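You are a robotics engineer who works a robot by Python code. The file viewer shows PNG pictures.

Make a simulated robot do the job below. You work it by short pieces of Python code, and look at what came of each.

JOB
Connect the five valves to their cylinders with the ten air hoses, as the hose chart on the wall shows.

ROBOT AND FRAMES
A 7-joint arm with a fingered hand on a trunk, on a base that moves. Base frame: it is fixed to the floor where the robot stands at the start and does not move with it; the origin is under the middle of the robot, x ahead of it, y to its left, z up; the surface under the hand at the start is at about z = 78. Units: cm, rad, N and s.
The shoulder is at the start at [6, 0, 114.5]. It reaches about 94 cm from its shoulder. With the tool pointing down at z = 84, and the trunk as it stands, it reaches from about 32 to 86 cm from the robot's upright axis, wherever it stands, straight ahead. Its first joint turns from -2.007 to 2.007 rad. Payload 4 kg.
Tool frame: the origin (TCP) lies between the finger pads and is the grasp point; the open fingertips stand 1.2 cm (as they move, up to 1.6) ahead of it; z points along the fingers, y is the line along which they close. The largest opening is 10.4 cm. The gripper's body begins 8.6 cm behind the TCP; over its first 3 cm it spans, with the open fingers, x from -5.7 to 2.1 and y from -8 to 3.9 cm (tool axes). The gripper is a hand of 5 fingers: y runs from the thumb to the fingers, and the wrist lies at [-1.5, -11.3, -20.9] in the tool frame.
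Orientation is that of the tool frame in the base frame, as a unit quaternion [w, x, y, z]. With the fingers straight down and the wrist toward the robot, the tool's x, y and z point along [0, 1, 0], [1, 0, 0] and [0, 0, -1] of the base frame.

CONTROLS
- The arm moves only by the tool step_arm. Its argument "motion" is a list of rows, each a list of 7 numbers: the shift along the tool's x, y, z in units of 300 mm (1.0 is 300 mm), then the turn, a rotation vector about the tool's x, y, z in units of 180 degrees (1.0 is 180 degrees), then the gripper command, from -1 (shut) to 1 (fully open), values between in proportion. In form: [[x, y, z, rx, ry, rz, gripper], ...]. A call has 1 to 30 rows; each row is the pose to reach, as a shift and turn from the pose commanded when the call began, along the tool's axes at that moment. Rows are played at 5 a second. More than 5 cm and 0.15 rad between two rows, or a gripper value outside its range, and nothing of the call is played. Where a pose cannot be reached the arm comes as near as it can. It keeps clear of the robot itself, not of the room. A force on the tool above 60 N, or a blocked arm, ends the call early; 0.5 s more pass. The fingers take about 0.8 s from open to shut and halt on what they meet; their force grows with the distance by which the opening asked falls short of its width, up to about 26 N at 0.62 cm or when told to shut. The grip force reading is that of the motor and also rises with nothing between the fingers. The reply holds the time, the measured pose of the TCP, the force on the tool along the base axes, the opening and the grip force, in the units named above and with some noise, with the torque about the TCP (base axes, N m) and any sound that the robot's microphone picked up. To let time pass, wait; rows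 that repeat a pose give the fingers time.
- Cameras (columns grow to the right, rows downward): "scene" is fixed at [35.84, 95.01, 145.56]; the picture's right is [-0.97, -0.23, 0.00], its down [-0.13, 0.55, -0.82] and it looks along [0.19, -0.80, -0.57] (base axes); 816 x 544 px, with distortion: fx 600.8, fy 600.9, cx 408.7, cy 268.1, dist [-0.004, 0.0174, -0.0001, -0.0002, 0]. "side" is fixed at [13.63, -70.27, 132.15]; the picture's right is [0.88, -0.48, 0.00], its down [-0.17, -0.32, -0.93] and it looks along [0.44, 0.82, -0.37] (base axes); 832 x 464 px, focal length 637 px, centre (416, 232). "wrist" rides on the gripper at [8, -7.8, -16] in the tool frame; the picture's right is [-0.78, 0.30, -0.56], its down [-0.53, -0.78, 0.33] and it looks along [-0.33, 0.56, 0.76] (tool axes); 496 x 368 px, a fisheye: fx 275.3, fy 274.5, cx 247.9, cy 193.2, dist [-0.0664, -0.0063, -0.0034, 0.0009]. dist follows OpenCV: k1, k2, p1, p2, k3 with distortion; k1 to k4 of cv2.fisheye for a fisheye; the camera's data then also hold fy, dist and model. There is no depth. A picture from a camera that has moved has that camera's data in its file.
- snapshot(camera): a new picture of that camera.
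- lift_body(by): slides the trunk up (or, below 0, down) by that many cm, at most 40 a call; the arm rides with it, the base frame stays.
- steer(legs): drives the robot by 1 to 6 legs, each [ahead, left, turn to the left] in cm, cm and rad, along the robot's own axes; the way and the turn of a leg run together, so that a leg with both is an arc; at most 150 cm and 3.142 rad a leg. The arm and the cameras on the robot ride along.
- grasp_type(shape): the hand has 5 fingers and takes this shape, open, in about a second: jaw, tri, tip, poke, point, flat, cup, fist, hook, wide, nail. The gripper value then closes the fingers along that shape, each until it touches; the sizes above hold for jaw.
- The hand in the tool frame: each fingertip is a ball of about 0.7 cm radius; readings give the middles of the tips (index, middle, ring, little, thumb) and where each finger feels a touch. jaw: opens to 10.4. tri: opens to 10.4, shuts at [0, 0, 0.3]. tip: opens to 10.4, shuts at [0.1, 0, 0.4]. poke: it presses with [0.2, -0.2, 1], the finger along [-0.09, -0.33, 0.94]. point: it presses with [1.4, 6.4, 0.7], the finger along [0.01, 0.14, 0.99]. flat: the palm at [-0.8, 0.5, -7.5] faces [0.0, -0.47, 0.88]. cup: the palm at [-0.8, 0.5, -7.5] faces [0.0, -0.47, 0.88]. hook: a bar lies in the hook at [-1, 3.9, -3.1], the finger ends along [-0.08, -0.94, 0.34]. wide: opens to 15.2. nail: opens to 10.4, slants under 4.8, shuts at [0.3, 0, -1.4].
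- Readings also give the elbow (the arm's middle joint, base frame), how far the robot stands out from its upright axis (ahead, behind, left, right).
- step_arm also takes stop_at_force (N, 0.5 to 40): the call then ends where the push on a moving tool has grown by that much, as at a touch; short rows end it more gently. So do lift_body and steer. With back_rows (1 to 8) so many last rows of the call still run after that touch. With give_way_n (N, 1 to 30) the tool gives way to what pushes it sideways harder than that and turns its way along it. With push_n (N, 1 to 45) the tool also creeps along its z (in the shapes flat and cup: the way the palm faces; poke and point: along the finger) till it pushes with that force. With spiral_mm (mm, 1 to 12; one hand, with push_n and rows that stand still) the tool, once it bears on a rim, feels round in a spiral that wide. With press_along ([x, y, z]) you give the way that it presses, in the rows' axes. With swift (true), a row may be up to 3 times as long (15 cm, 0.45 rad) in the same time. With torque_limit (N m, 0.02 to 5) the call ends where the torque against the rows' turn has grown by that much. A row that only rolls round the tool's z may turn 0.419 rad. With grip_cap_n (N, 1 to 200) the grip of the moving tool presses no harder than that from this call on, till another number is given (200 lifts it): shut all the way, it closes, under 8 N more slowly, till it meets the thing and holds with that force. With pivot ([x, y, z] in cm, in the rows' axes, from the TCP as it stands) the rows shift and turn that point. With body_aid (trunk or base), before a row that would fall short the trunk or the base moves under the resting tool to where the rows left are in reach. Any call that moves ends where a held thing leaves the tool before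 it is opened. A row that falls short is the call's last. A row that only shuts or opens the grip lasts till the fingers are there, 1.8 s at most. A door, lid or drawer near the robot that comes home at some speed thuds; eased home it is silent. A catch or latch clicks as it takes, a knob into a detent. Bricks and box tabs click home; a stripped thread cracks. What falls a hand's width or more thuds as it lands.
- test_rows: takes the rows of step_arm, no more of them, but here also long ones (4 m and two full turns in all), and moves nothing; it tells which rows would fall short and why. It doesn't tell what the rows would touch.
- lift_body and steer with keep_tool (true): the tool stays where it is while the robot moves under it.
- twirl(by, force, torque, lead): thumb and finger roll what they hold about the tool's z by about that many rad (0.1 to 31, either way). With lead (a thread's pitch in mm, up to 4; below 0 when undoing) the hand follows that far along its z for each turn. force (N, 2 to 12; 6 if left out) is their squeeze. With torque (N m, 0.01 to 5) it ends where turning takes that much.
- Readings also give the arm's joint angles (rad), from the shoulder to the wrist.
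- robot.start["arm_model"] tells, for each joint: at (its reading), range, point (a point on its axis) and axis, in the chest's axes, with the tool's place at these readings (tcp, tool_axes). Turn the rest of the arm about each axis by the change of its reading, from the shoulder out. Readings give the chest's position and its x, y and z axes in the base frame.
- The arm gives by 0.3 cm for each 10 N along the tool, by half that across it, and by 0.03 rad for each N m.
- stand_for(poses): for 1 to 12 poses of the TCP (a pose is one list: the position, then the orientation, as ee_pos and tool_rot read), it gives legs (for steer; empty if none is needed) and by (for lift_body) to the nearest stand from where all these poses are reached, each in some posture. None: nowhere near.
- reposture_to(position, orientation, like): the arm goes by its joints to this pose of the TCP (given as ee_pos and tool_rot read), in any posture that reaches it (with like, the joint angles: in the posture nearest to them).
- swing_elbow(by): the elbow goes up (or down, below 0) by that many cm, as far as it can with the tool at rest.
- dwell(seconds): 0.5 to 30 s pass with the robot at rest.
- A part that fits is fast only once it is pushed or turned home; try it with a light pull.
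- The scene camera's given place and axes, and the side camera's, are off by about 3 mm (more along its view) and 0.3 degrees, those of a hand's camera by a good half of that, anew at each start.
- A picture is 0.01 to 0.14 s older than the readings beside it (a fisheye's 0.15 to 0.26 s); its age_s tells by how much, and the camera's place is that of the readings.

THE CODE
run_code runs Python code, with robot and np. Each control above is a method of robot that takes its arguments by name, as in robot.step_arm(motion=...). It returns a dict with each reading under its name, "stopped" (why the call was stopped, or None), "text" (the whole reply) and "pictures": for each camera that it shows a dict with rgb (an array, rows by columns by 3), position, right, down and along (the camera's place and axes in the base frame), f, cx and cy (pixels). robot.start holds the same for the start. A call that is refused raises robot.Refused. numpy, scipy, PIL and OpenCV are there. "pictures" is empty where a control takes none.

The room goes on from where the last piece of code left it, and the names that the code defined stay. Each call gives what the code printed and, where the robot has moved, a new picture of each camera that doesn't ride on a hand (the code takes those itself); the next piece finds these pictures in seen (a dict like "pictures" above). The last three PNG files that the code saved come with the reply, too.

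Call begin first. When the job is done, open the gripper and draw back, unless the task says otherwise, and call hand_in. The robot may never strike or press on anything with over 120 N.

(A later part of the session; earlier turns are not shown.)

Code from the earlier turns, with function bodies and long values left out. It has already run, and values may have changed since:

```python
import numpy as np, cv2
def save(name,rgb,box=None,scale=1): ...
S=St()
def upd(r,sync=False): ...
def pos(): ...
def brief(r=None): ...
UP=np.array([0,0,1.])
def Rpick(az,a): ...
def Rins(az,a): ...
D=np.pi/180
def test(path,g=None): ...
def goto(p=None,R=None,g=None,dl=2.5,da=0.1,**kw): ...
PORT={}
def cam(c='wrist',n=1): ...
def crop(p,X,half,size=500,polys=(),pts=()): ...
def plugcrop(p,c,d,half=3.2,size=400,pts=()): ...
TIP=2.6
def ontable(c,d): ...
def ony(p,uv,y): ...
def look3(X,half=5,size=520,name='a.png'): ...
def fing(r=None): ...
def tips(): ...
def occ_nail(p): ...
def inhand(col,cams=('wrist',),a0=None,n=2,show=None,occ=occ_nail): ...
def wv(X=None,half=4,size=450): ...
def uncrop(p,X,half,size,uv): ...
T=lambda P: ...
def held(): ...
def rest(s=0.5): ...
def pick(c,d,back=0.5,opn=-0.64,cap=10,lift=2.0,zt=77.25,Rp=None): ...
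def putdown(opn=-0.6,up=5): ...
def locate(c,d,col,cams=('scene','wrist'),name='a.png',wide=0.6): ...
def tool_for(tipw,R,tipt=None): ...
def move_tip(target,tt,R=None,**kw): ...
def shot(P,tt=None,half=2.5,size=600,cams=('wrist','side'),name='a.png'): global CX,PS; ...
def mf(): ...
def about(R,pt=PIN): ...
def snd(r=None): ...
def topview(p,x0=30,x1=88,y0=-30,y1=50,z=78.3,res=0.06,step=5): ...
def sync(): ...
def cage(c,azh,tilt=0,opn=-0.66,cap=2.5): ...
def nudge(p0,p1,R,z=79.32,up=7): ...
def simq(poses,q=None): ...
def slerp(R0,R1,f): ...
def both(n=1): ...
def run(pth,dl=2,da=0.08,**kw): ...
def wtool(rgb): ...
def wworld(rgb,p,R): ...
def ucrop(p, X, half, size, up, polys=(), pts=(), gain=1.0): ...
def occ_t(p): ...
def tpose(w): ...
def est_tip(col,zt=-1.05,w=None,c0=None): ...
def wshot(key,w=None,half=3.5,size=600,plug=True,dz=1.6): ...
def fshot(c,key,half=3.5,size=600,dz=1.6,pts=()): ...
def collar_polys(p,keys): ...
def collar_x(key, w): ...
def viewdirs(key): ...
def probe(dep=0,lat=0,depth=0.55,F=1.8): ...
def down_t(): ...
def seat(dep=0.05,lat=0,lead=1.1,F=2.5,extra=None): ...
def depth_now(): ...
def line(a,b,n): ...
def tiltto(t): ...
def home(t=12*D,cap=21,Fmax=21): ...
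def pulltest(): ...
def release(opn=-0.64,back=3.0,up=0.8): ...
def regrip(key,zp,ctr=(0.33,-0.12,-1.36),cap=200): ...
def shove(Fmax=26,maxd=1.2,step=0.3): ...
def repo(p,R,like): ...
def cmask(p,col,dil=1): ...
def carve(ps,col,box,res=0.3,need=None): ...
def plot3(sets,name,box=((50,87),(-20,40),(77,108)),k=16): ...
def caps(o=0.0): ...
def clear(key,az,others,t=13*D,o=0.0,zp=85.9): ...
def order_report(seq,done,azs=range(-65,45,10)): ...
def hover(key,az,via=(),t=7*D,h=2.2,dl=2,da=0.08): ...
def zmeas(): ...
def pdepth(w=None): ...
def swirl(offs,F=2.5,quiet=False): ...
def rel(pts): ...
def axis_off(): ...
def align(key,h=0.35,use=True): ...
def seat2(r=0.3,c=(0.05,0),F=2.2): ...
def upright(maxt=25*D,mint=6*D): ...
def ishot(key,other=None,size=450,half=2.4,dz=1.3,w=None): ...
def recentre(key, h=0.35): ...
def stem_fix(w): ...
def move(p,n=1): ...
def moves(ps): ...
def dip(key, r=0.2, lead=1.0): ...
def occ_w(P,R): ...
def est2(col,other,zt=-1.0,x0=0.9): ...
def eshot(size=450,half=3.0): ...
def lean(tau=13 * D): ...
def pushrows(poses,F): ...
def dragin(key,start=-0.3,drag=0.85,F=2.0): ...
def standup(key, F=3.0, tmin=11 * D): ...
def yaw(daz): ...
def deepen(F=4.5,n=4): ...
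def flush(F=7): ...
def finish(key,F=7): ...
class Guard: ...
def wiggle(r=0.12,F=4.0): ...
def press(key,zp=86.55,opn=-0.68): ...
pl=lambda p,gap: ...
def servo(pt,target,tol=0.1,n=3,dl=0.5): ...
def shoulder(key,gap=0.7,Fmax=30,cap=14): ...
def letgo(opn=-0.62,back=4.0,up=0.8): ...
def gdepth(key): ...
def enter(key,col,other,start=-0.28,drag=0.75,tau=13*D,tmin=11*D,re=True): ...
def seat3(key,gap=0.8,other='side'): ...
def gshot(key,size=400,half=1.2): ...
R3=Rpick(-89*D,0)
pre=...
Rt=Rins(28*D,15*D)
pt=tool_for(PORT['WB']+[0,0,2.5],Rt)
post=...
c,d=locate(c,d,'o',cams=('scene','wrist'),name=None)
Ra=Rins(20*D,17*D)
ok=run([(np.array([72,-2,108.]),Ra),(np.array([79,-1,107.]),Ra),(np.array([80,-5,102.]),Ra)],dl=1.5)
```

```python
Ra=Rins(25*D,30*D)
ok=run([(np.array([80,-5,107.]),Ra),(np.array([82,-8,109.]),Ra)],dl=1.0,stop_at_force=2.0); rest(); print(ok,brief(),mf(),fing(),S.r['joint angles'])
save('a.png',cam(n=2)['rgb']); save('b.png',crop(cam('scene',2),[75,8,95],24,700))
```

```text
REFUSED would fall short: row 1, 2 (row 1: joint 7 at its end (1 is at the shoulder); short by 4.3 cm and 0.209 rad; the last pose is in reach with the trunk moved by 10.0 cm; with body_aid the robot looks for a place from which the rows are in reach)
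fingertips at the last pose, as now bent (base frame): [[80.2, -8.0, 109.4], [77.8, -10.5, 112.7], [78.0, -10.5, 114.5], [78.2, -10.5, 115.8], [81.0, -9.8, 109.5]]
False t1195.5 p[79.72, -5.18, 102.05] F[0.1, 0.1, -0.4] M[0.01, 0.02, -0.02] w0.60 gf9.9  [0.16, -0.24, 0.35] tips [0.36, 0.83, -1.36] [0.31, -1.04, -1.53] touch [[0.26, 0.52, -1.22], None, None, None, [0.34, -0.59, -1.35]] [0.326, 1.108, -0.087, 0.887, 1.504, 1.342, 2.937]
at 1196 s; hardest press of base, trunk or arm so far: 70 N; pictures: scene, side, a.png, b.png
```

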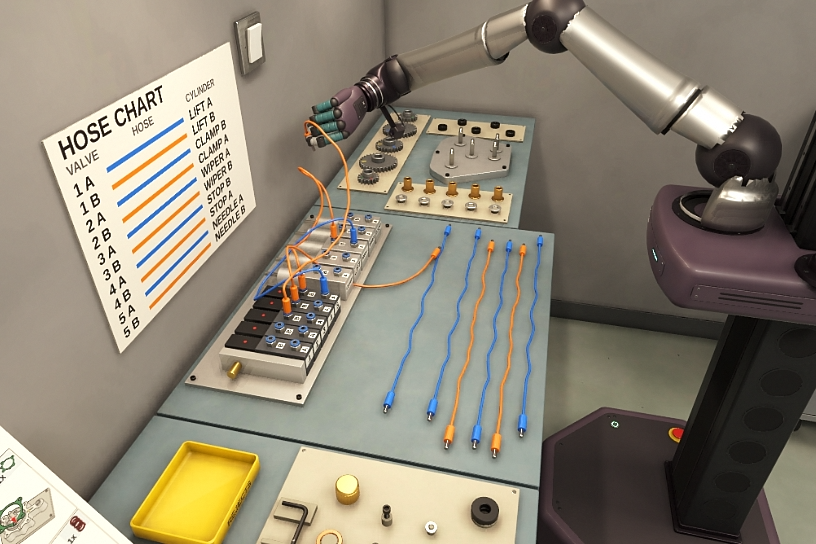

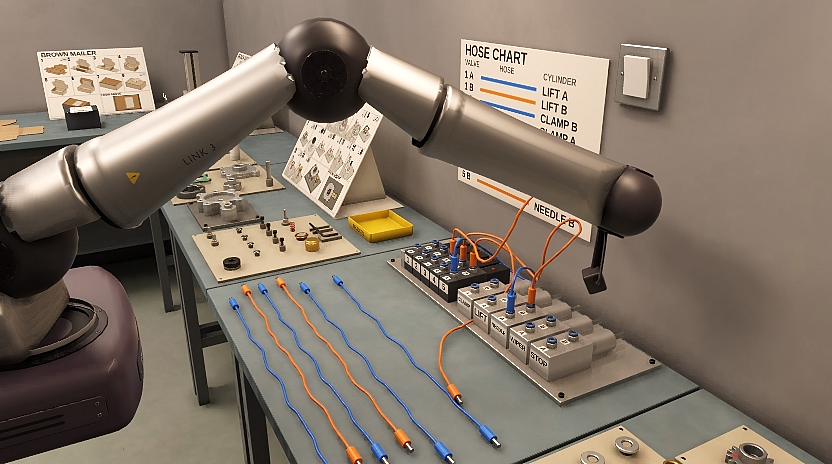

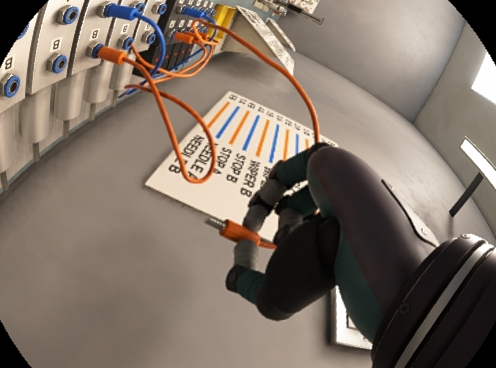

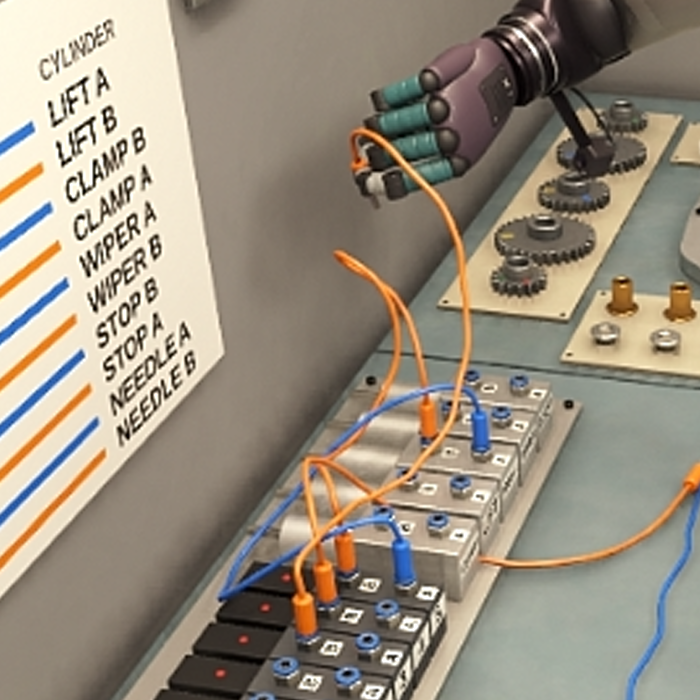

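```python
for az,t in [(35,30),(30,22),(28,17),(35,17)]:
    Ra=Rins(az*D,t*D); pth=[(np.array([80,-5,106.]),Ra),(np.array([82,-8,109.]),Ra)]
    tx=test(pth+[(np.array([82,-7,96.]),Ra)])['text'][:60]; print(az,t,tx)
    if tx.startswith('every'): break
ok=run(pth,dl=1.0,stop_at_force=2.0); rest(); print(ok,brief(),mf(),fing(),S.r['joint angles'])
save('a.png',cam(n=2)['rgb']); save('b.png',crop(cam('scene',2),[75,8,95],24,700))
```

```text
35 30 would fall short: row 1, 2, 3 (row 1: joint 7 at its end (1 
30 22 would fall short: row 1, 2, 3 (row 1: joint 7 at its end (1 
28 17 would fall short: row 1, 2, 3 (row 1: joint 7 at its end (1 
35 17 would fall short: row 1, 2, 3 (row 1: joint 7 at its end (1 
REFUSED would fall short: row 1, 2 (row 1: joint 7 at its end (1 is at the shoulder); short by 2.8 cm and 0.175 rad; no clear posture reaches the last pose from here; it does with the base 10.0 cm ahead and 0.0 to the left; it does with the tool turned by [-0.122, -0.087, -0.506] rad about the base axes; with body_aid the robot looks for a place from which the rows are in reach)
fingertips at the last pose, as now bent (base frame): [[80.1, -8.3, 109.1], [77.7, -11.5, 111.6], [77.6, -11.7, 113.3], [77.5, -11.9, 114.6], [81.2, -10.0, 109.2]]
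False t1196.0 p[79.72, -5.18, 102.05] F[-0.5, 0.6, -0.5] M[0.01, -0.05, -0.01] w0.60 gf10.2  [-0.07, -0.72, 0.23] tips [0.36, 0.83, -1.36] [0.31, -1.04, -1.53] touch [[0.3, 0.56, -1.19], None, None, None, [0.33, -0.62, -1.4]] [0.326, 1.108, -0.087, 0.887, 1.504, 1.342, 2.937]
at 1196 s; hardest press of base, trunk or arm so far: 70 N; pictures: scene, side, a.png, b.png
```

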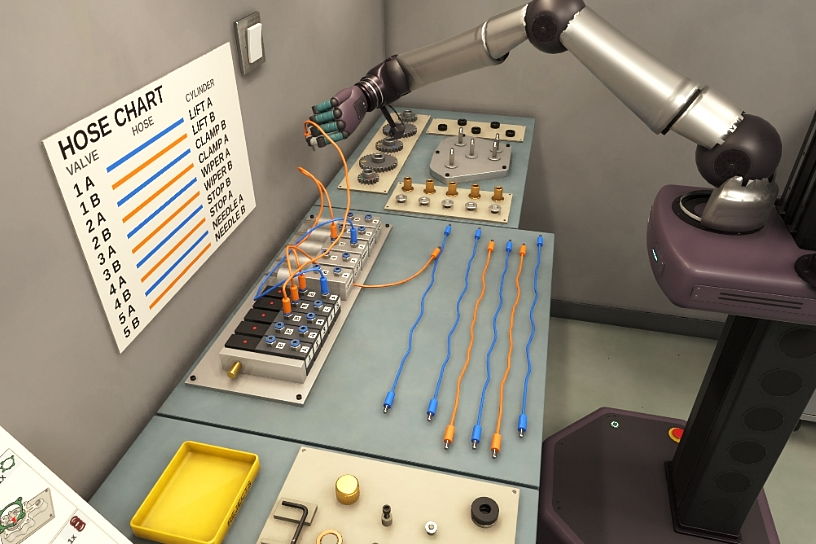

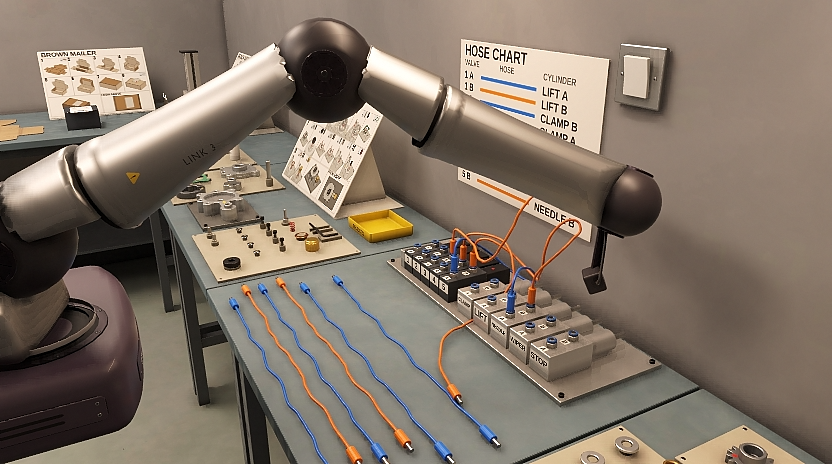

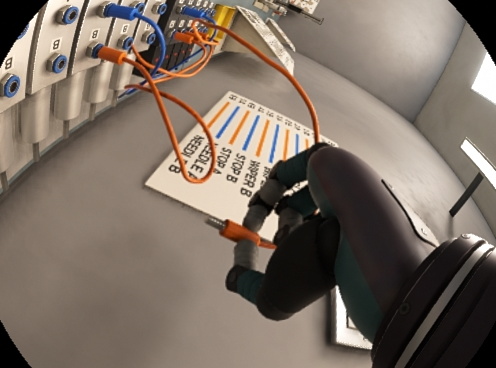

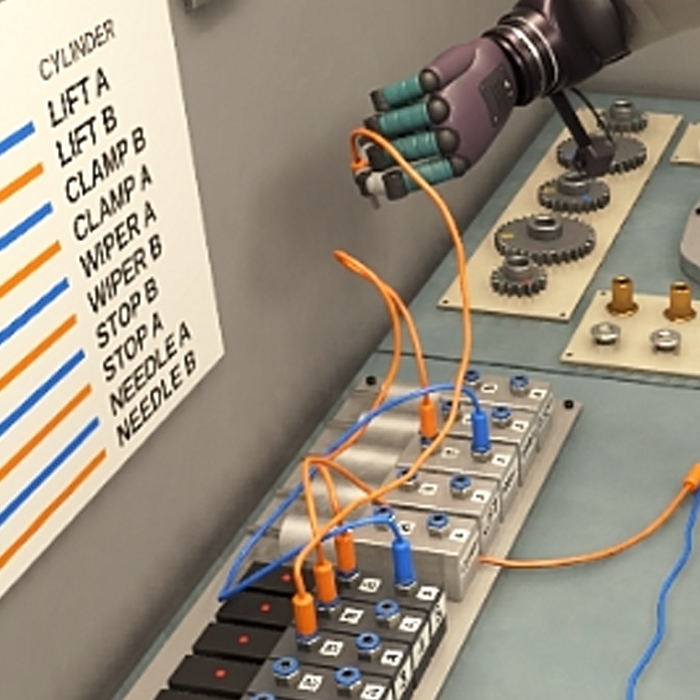

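```python
good=[]
for P in ([68,0,107],[64,2,108],[72,0,108]):
  for az,t in [(-45,25),(-55,30),(-55,40),(-45,45),(-60,20),(-40,35)]:
    P=np.array(P,float); pth=[(P,Rins(15*D,15*D)),(P,Rins(-20*D,(15+t)/2*D)),(P,Rins(az*D,t*D)),(P,Rins(-70*D,t*D)),(P+[4,0,0],Rins(-65*D,15*D))]
    end=[(np.array([79,-3,105.]),Rins(-30*D,17*D)),(np.array([78,-6,98.]),Rins(0*D,17*D)),(pt+[0,0,3],Rt),(pt-[0,0,4],Rt)]
    tx=test(pth+end)['text'].split('\n')[0][:110]; print(P,az,t,tx)
    if tx.startswith('every'): good.append(pth)
```

```text
[ 68.   0. 107.] -45 25 would fall short: row 4, 5, 6 (row 4: joint 5, 7 at its end (1 is at the shoulder); short by 0.2 cm and 0.157 
[ 68.   0. 107.] -55 30 would fall short: row 4, 5, 6 (row 4: joint 5, 7 at its end (1 is at the shoulder); short by 0.1 cm and 0.087 
[ 68.   0. 107.] -55 40 would fall short: row 5, 6 (row 5: joint 5, 7 at its end (1 is at the shoulder); short by 3.4 cm and 0.419 rad
[ 68.   0. 107.] -45 45 would fall short: row 5, 6 (row 5: joint 5, 7 at its end (1 is at the shoulder); short by 2.5 cm and 0.367 rad
[ 68.   0. 107.] -60 20 would fall short: row 3, 4, 5, 6 (row 3: joint 5, 7 at its end (1 is at the shoulder); short by 0.1 cm and 0.0
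[ 68.   0. 107.] -40 35 would fall short: row 5, 6 (row 5: joint 5, 7 at its end (1 is at the shoulder); short by 3.6 cm and 0.349 rad
[ 64.   2. 108.] -45 25 would fall short: row 4, 5, 6 (row 4: joint 5, 7 at its end (1 is at the shoulder); short by 0.3 cm and 0.157 
[ 64.   2. 108.] -55 30 would fall short: row 4, 5, 6 (row 4: joint 5, 7 at its end (1 is at the shoulder); short by 0.1 cm and 0.105 
[ 64.   2. 108.] -55 40 would fall short: row 5, 6 (row 5: joint 5, 7 at its end (1 is at the shoulder); short by 3.4 cm and 0.436 rad
[ 64.   2. 108.] -45 45 would fall short: row 5, 6 (row 5: joint 5, 7 at its end (1 is at the shoulder); short by 3.4 cm and 0.506 rad
[ 64.   2. 108.] -60 20 would fall short: row 3, 4, 5, 6 (row 3: joint 5, 7 at its end (1 is at the shoulder); short by 0.2 cm and 0.0
[ 64.   2. 108.] -40 35 would fall short: row 4, 5, 6 (row 4: joint 5, 7 at its end (1 is at the shoulder); short by 0.1 cm and 0.07 r
[ 72.   0. 108.] -45 25 would fall short: row 4, 5, 6 (row 4: joint 5, 7 at its end (1 is at the shoulder); short by 0.2 cm and 0.105 
[ 72.   0. 108.] -55 30 would fall short: row 4, 5, 6 (row 4: joint 5, 7 at its end (1 is at the shoulder); short by 0.1 cm and 0.052 
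[ 72.   0. 108.] -55 40 would fall short: row 5, 6 (row 5: joint 5, 7 at its end (1 is at the shoulder); short by 2.0 cm and 0.244 rad
[ 72.   0. 108.] -45 45 would fall short: row 5, 6 (row 5: joint 5, 7 at its end (1 is at the shoulder); short by 1.5 cm and 0.209 rad
[ 72.   0. 108.] -60 20 would fall short: row 4, 5, 6 (row 4: joint 5, 7 at its end (1 is at the shoulder); short by 0.2 cm and 0.175 
[ 72.   0. 108.] -40 35 would fall short: row 5, 6 (row 5: joint 5, 7 at its end (1 is at the shoulder); short by 3.3 cm and 0.332 rad
at 1196 s; hardest press of base, trunk or arm so far: 70 N; pictures: scene, side
```

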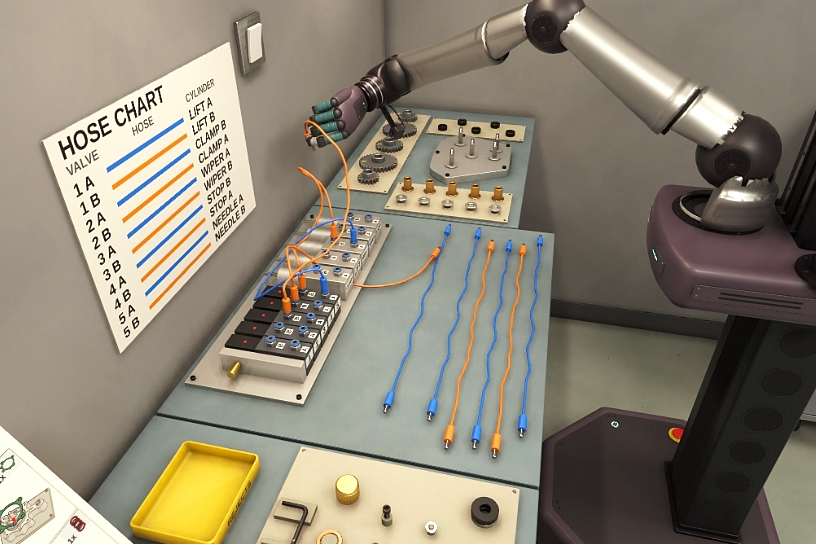

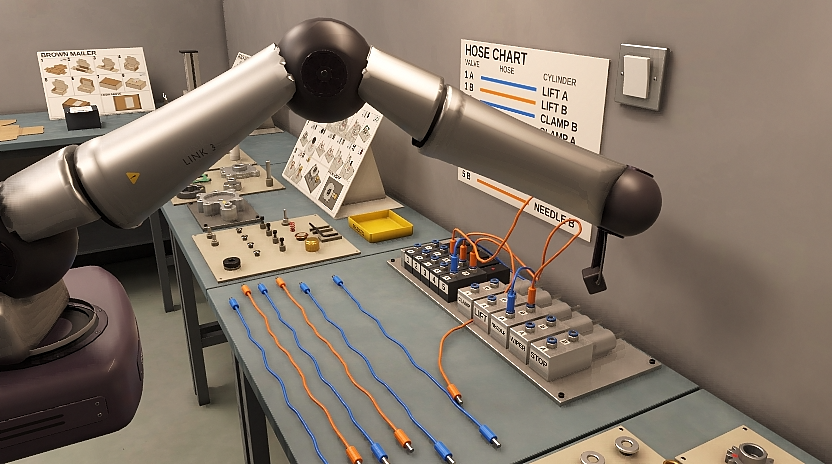

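```python
P=np.array([73,-1,108.]); Ra=Rins(-48*D,26*D)
pth=[(P,Rins(15*D,15*D)),(P,Rins(-20*D,20*D)),(P,Ra),(np.array([80,-6,107.]),Ra)]
ok=run(pth,dl=1.2); rest(); print(ok,brief(),mf(),fing(),S.r['joint angles'])
save('b.png',crop(cam('scene',2),[75,8,95],24,700))
```

```text
True t1204.5 p[79.89, -6.16, 107.08] F[0.6, 0.8, 0.2] M[0.02, -0.02, 0.04] w0.59 gf9.5  [0.2, -0.03, -0.57] tips [0.54, 0.94, -1.4] [0.31, -1.04, -1.53] touch [[0.24, 0.49, -1.1], None, None, None, [0.3, -0.6, -1.36]] [-0.33, 0.764, -0.541, 1.388, 2.653, 0.171, 2.707]
at 1204 s; hardest press of base, trunk or arm so far: 70 N; pictures: scene, side, b.png
```

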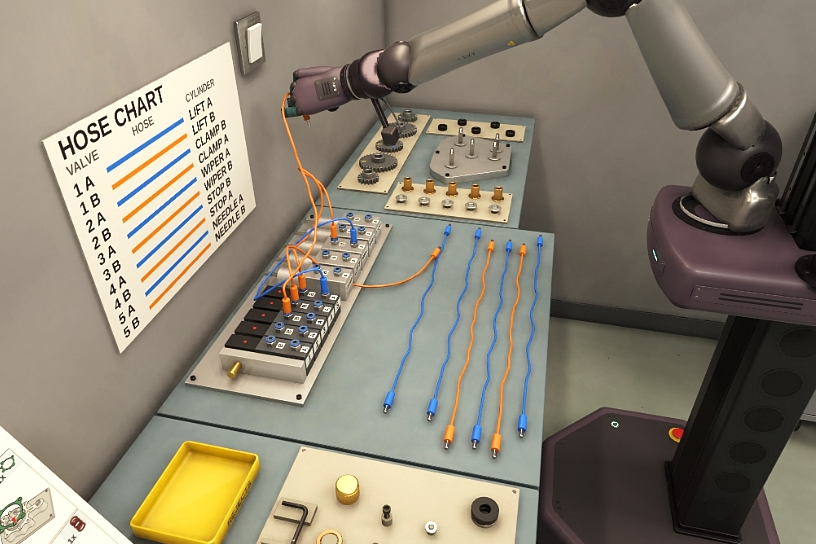

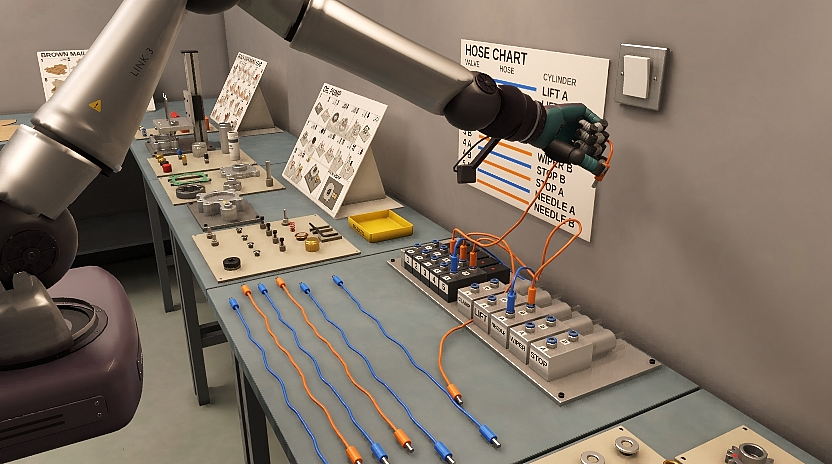

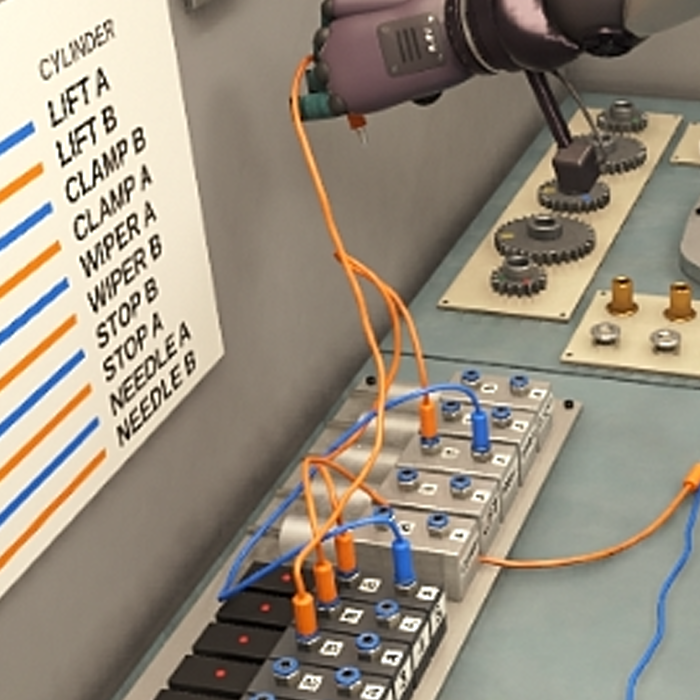

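```python
pth=[(np.array([81.5,-8,105.]),Ra),(np.array([81.5,-9,98.]),Rins(-45*D,22*D)),(np.array([81,-8,95.]),Rins(-40*D,20*D))]
ok=run(pth,dl=1.0); rest(); print(ok,brief(),mf(),fing(),S.r['joint angles'])
save('b.png',crop(cam('scene',2),[75,8,92],22,700))
print(test([(np.array([79,-8,94.5]),Rins(-10*D,18*D)),(np.array([76,-6,93.]),Rt),(pt,Rt),(pt-[0,0,4],Rt)])['text'][:200])
```

```text
True t1208.8 p[80.88, -8.27, 95.03] F[0.4, 0.3, -0.5] M[0.04, 0.03, -0.01] w0.59 gf9.7  [-0.05, 0.03, -0.1] tips [0.54, 0.94, -1.4] [0.31, -1.04, -1.53] touch [[0.31, 0.5, -1.1], None, None, None, [0.27, -0.56, -1.31]] [-0.312, 1.065, -0.644, 1.419, 2.857, 0.607, 2.56]
every row is in reach
fingertips at the last pose, as now bent (base frame): [[72.4, -3.2, 85.7], [69.6, -6.2, 88.2], [69.4, -6.4, 89.9], [69.3, -6.6, 91.2], [73.3, -5.0, 85.9]]
at 1209 s; hardest press of base, trunk or arm so far: 70 N; pictures: scene, side, b.png
```

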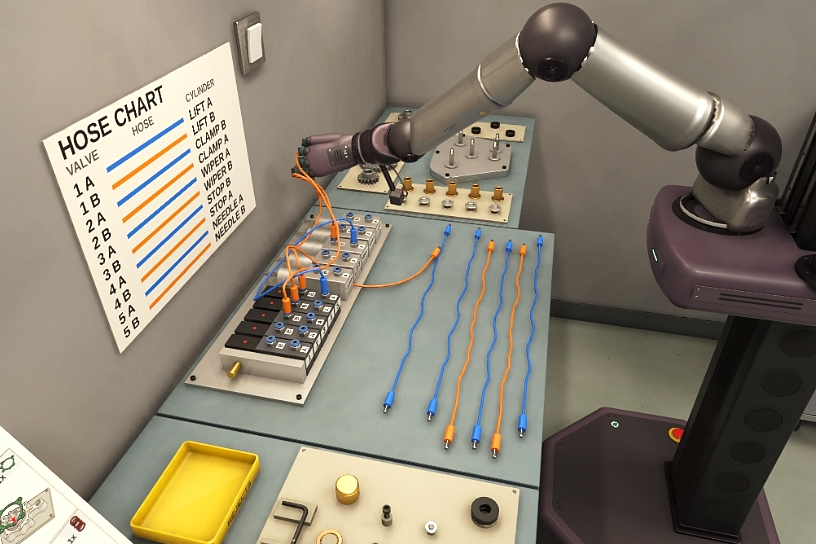

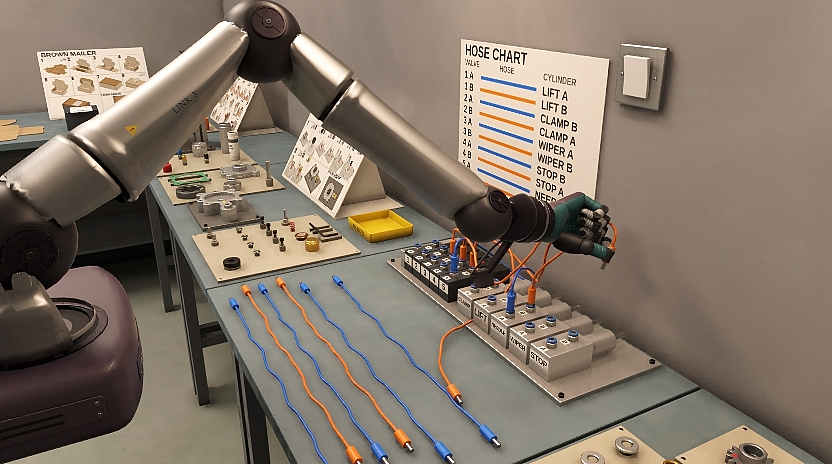

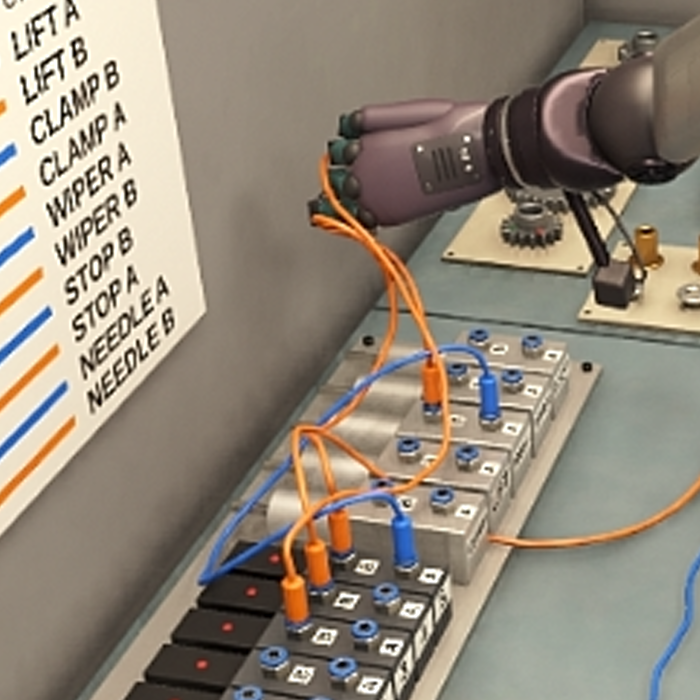

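```python
Rb=Rins(-15*D,20*D)
ok=run([(np.array([81.5,-9,99.]),Rins(-30*D,20*D)),(np.array([81.5,-10,100.]),Rb)],dl=1.0); rest(); print(ok,mf(),S.r['joint angles'])
for i in range(14):
    if not run([(S.p+[0,-0.8,0],Rb)],dl=0.8): break
    rest(); f=mf(); print(pos(),f,S.r['width'])
    if np.linalg.norm(f)>1.7: break
print(fing()); save('b.png',crop(cam('scene',2),[75,5,92],24,700))
```

```text
True [0.06, -0.24, -0.16] [0.049, 0.97, -0.422, 1.278, 2.094, 0.918, 2.824]
[ 81.28 -10.98 100.13] [0.08, -0.05, -0.35] 0.59
[ 81.38 -11.74 100.04] [-0.23, 0.24, -0.29] 0.59
[ 81.32 -12.69 100.1 ] [0.09, 0.02, -0.32] 0.59
[ 81.45 -13.42 100.06] [-0.1, 0.07, -0.24] 0.59
[ 81.45 -14.33 100.15] [-0.36, 0.12, -0.16] 0.59
[ 81.28 -14.81 100.  ] [0.11, 0.07, -0.36] 0.59
[ 81.3  -15.79 100.07] [0.09, 0.24, -0.27] 0.59
[ 81.35 -16.6  100.16] [-0.4, 0.18, -0.1] 0.59
[ 81.37 -17.34 100.08] [-0.05, 0.13, -0.04] 0.59
[ 81.4  -18.19  99.96] [0.63, 0.23, -0.64] 0.59
[ 81.38 -19.01 100.09] [-0.43, 1.11, -0.63] 0.59
[ 81.44 -19.75  99.95] [-0.08, 1.22, -0.32] 0.54
[ 81.49 -20.57  99.94] [-0.38, 1.78, -0.78] 0.54
tips [0.54, 0.94, -1.4] [0.14, -1.08, -1.5] touch [[0.29, 0.49, -1.12], None, None, None, [0.38, -0.66, -1.17]]
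at 1230 s; hardest press of base, trunk or arm so far: 70 N; pictures: scene, side, b.png
```

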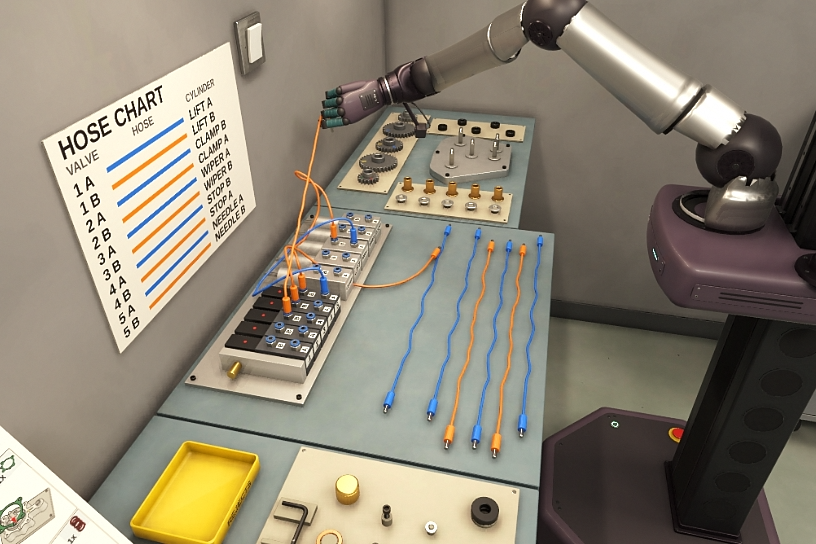

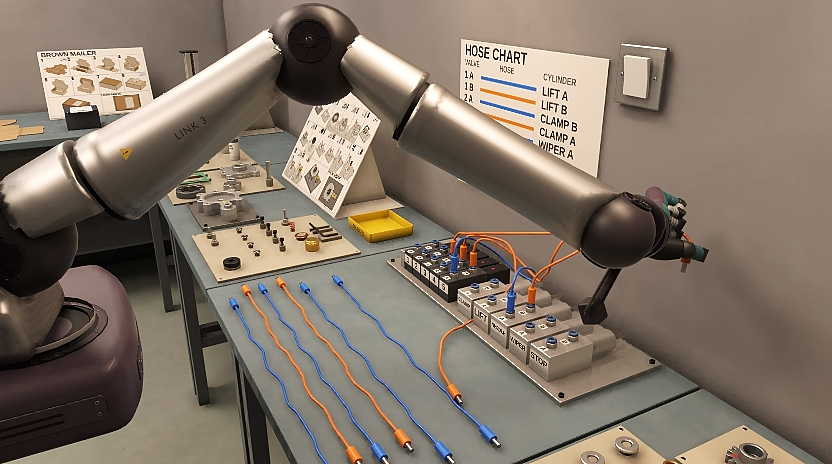

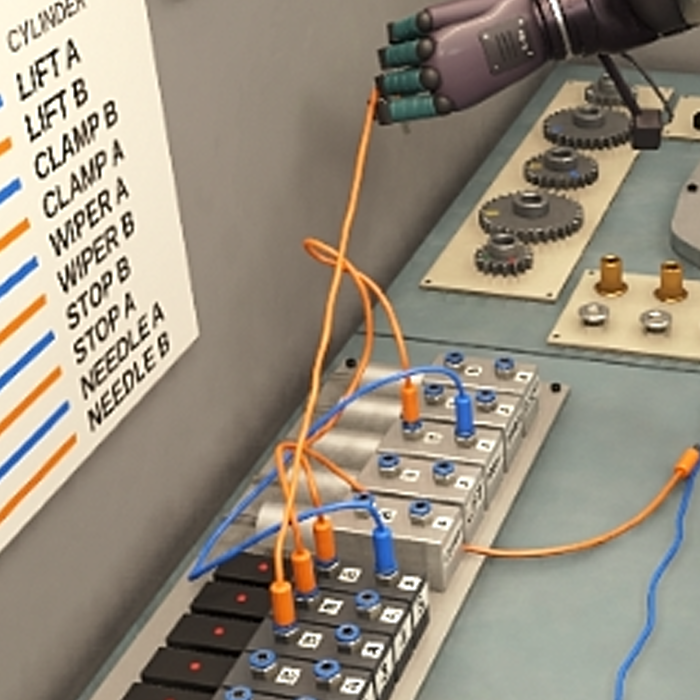

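```python
Ra=Rins(-42*D,22*D)
ok=run([(np.array([81.5,-16,99.]),Rins(-25*D,21*D)),(np.array([81.5,-11,97.]),Ra),(np.array([81,-6,96.]),Ra)],dl=1.0); rest(); print(ok,mf(),fing(),S.r['joint angles'])
save('b.png',crop(cam('scene',2),[75,8,92],22,700))
```

```text
True [0.18, -0.47, 0.31] tips [0.54, 0.94, -1.4] [0.14, -1.08, -1.5] touch [[0.27, 0.47, -1.15], None, None, None, [0.25, -0.63, -1.23]] [-0.401, 1.058, -0.714, 1.424, 2.871, 0.531, 2.648]
at 1235 s; hardest press of base, trunk or arm so far: 70 N; pictures: scene, side, b.png
```

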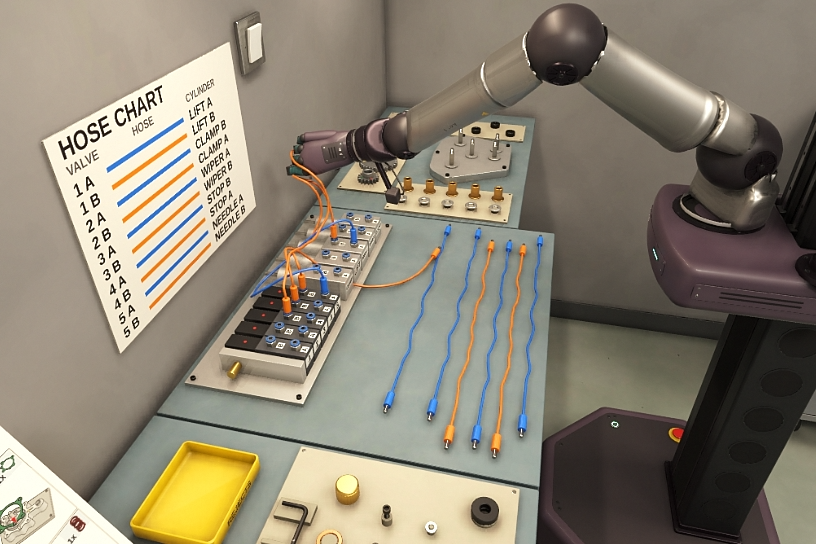

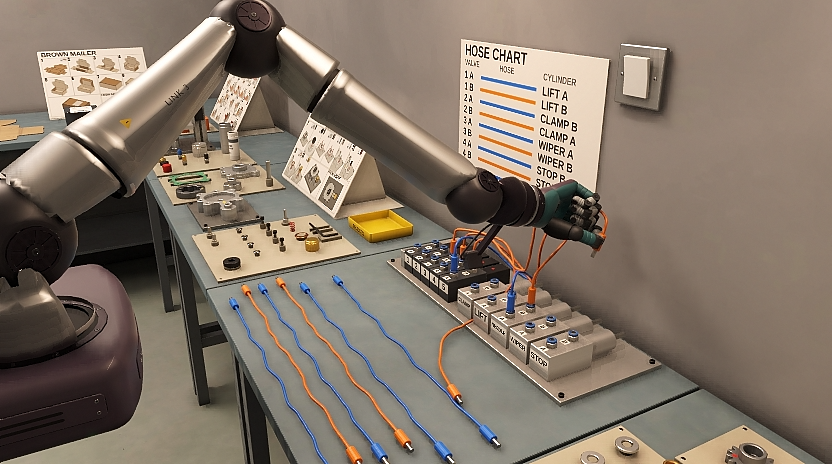

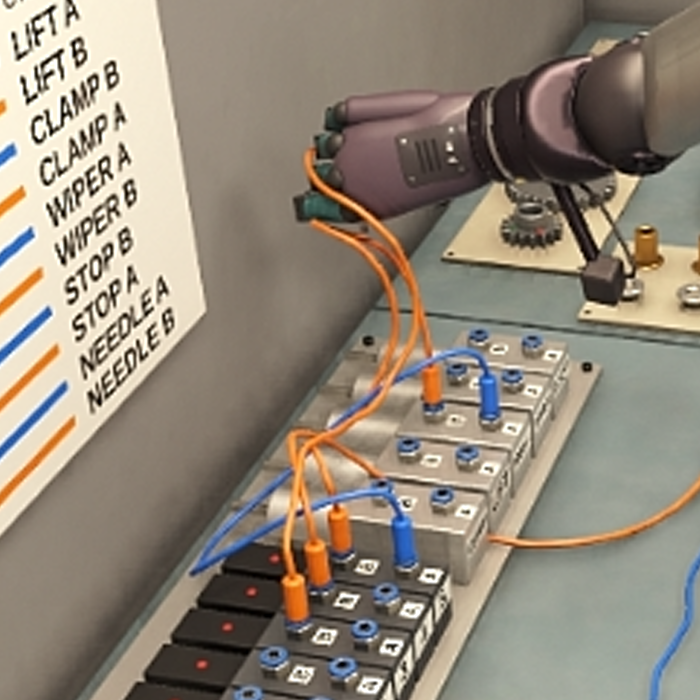

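```python
ok=hover('WB',28*D,via=[(np.array([80,-8,94.5]),Rins(-20*D,18*D)),(np.array([77,-7,92.5]),Rins(15*D,16*D))],t=15*D,h=2.0,dl=1.2)
est2('o','scene',[-1.0,-0.3],1.0); save('a.png',eshot(450)); save('b.png',crop(S.o,[73,8,89],20,700))
```

```text
hover t1241.2 p[74.47, -3.21, 89.3] F[1.3, -0.5, 0.2] M[0.01, 0.01, 0.03] w0.53 gf9.4  tips [0.54, 0.94, -1.4] [0.14, -1.08, -1.5] touch [[0.31, 0.44, -1.22], None, None, None, [0.29, -0.61, -1.23]] [0.138, 1.342, -0.529, 0.983, 1.894, 1.656, 2.644]
est2 tip_t [ 3.355 -0.298 -0.511] d_t [ 0.991 -0.044  0.123] a 7 q 0.22
stem fix 0.08 (score 144) tip_t [ 3.345 -0.39  -0.469]
at 1241 s; hardest press of base, trunk or arm so far: 70 N; pictures: scene, side, a.png, b.png
```

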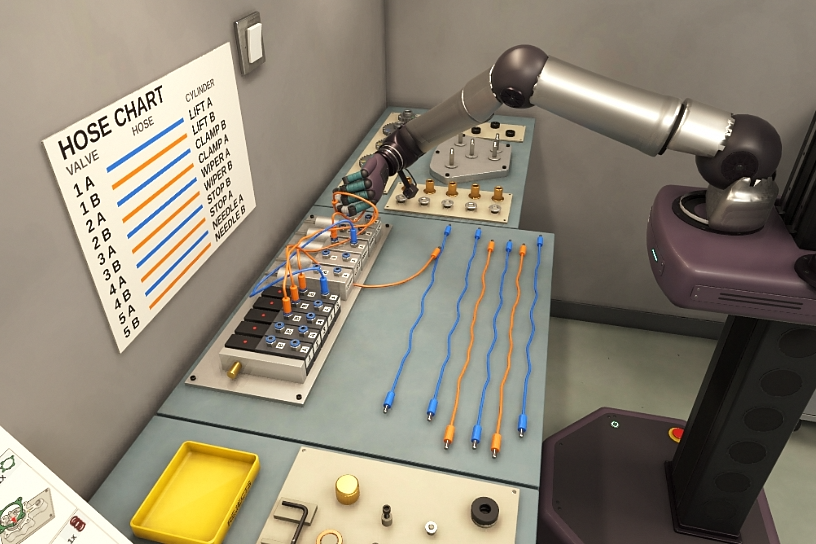

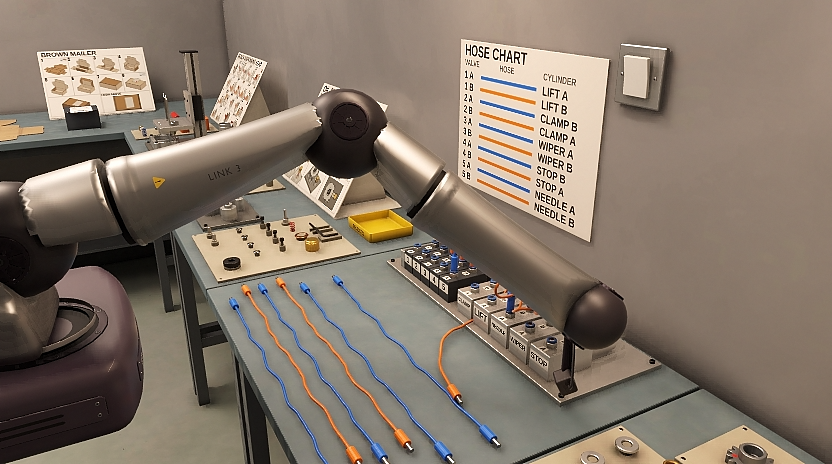

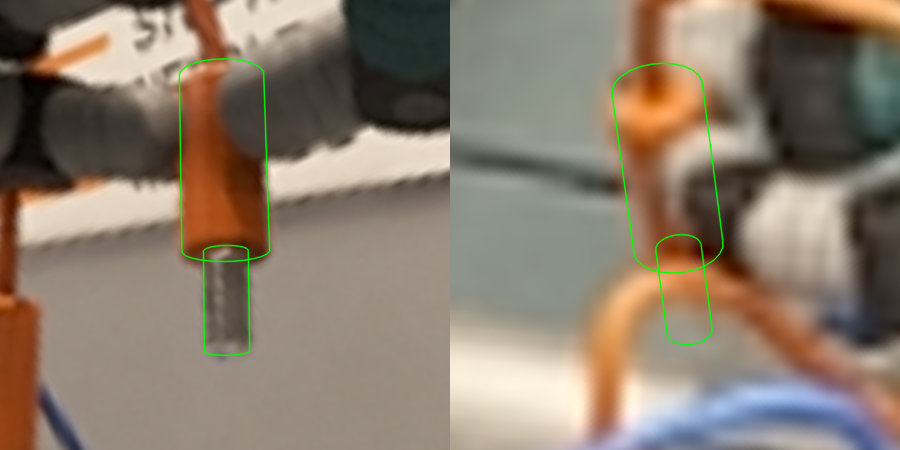

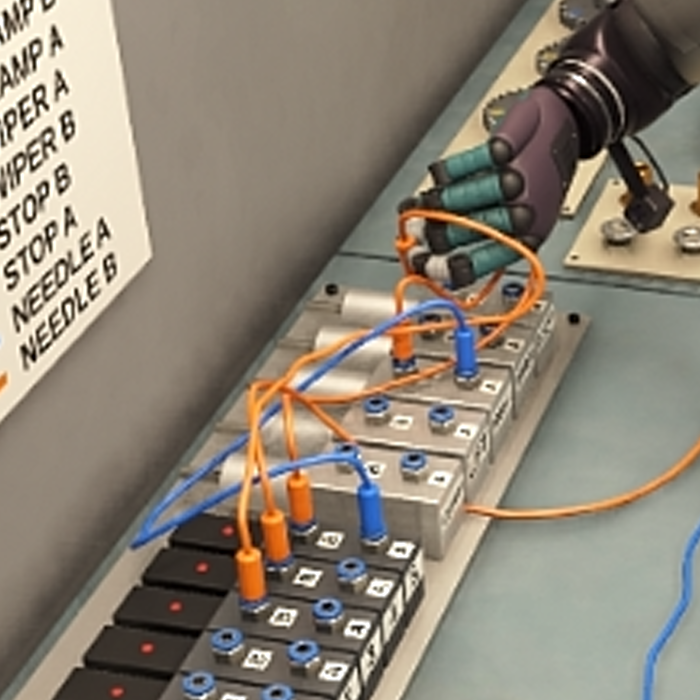

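```python
w=cam(n=3); save('a.png',ucrop(w,PORT['WB']+[-2,0,2],9,800,UP,pts=[PORT['WB'],PORT['WA'],PORT['SB'],PORT['SA']])[0]); save('b.png',crop(S.o,[70,-2,87],9,700,pts=[PORT['WB'],PORT['WA'],PORT['SB'],PORT['SA']]))
```

```text
at 1241 s; hardest press of base, trunk or arm so far: 70 N; pictures: a.png, b.png
```

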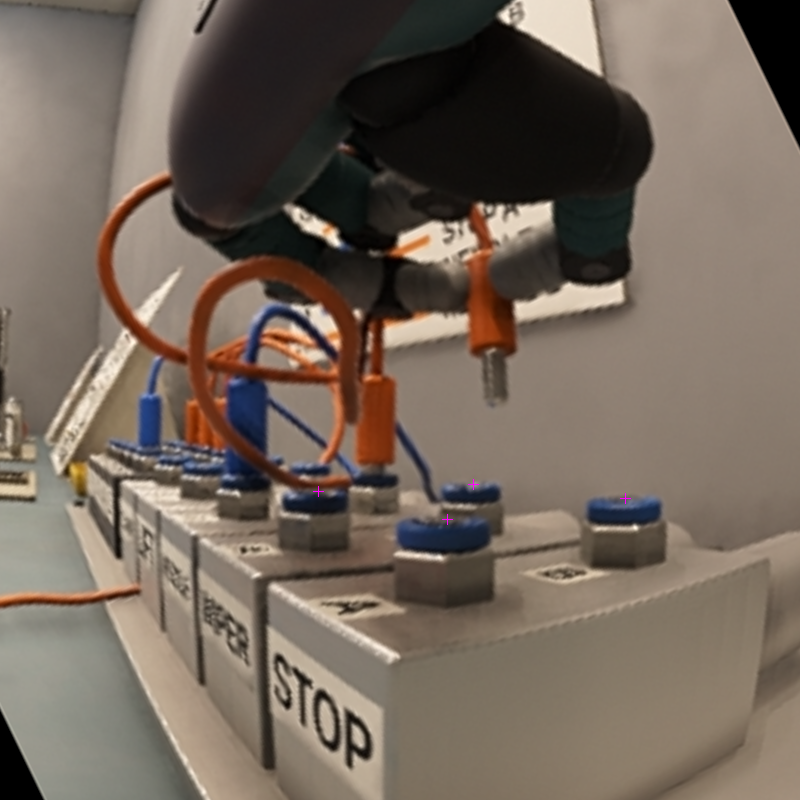

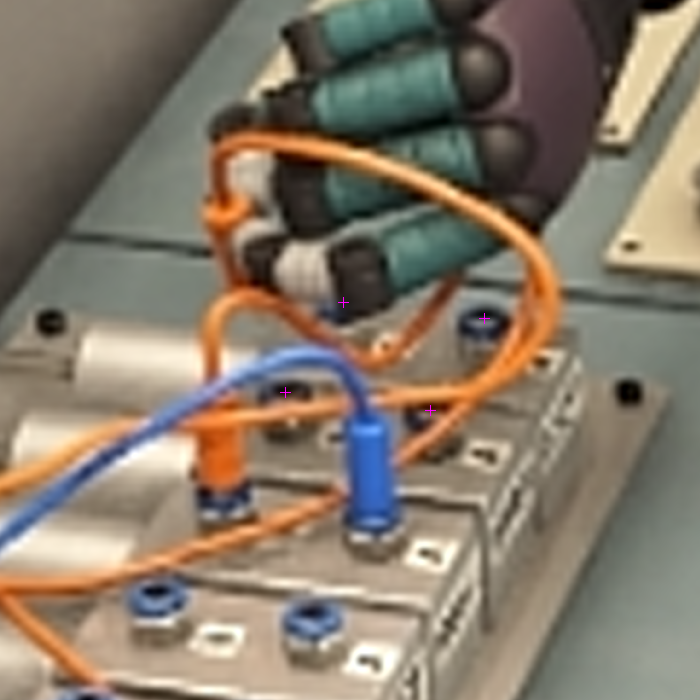

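```python
goto(S.p+[0,0,3.0],dl=1); rest(); est2('o','scene',[-0.9,-0.2],0.8); a=eshot(400); lean(13*D); est2('o','scene',[S.tt[2]],S.ih[0][0]); save('a.png',np.vstack([a,eshot(400)])); print(S.r['joint angles'])
```

```text
est2 tip_t [ 3.378 -0.341 -0.589] d_t [ 0.993 -0.052  0.11 ] a 6 q 0.18
stem fix 0.09 (score 144) tip_t [ 3.367 -0.444 -0.541]
t 20.3 lean [-0.198 -0.106 -0.974] camera low at home 81.0
est2 tip_t [ 3.376 -0.376 -0.632] d_t [ 0.993 -0.062  0.1  ] a 6 q 0.16
stem fix 0.12 (score 139) tip_t [ 3.36  -0.514 -0.569]
[0.134, 1.285, -0.541, 0.974, 1.866, 1.653, 2.833]
at 1245 s; hardest press of base, trunk or arm so far: 70 N; pictures: scene, side, a.png
```

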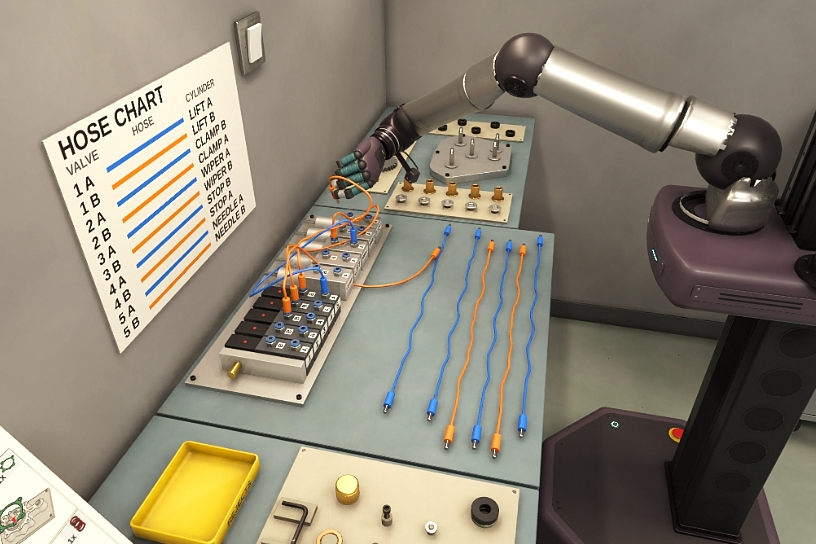

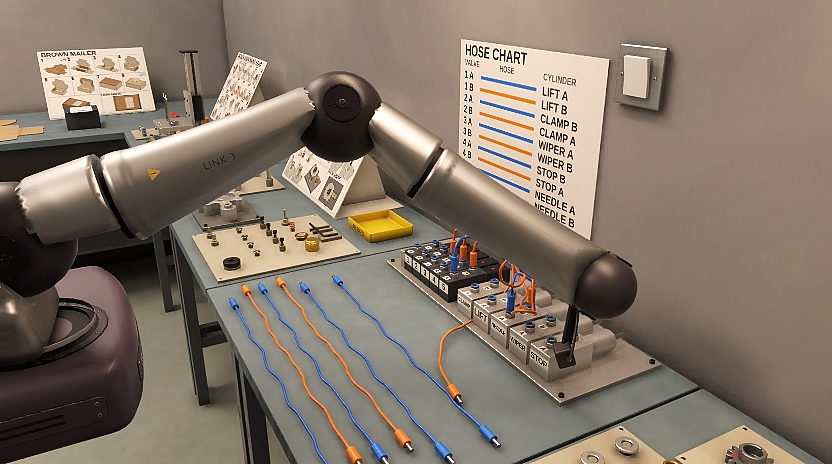

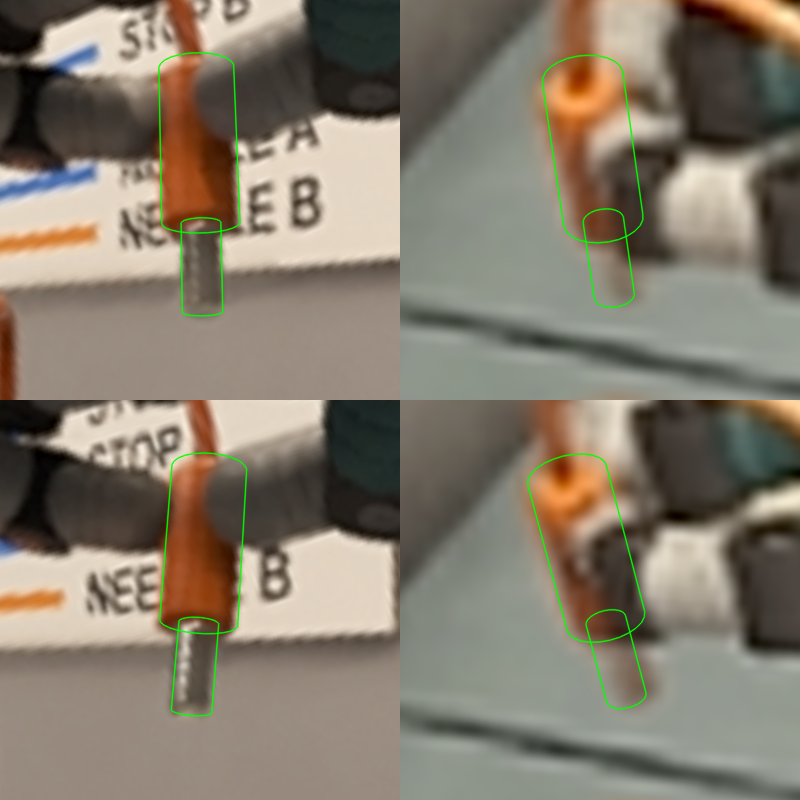

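```python
def enter2(key,other,start=-0.28,drag=0.75,tmin=11*D):
    dragin(key,start=start,drag=drag); standup(key,tmin=tmin)
    w=cam(); p,R=tpose(w); v=PORT[key]-(p+R@S.G); v[2]=0; print('off axis',-v[:2])
    if np.abs(v).max()>0.1: move(S.p+v*0.9,2); rest()
    wiggle(); dp=gdepth(key); print('depth %.2f'%dp,fing(),S.r['joint angles'])
    save('a.png',np.vstack([np.hstack([S.pre,S.mid]),ishot(key,other,size=400)])); return dp
S.tt=S.tt+np.array([0,-0.02,-0.1]); c_,d_=S.ih; G=c_+d_*(0.35-c_[0])/d_[0]; d_=(S.tt-G)/np.linalg.norm(S.tt-G); S.ih=(S.tt-TIP*d_,d_)
dp=enter2('WB','scene')
```

```text
dragged: depth 0.17 [-0.7, -0.89, 1.42]
stood up by [-0.96  -0.579] depth 0.36 [0.07, 0.11, 2.83]
off axis [0.125 0.075]
wiggled [-0.53, -0.94, 3.26] z 86.71
depth 0.58 tips [0.48, 0.75, -1.41] [0.13, -1.22, -1.44] touch [[0.13, 0.42, -0.92], None, None, None, [0.19, -0.73, -0.97]] [0.195, 1.414, -0.447, 0.963, 1.922, 1.696, 2.602]
at 1262 s; hardest press of base, trunk or arm so far: 70 N; pictures: scene, side, a.png
```

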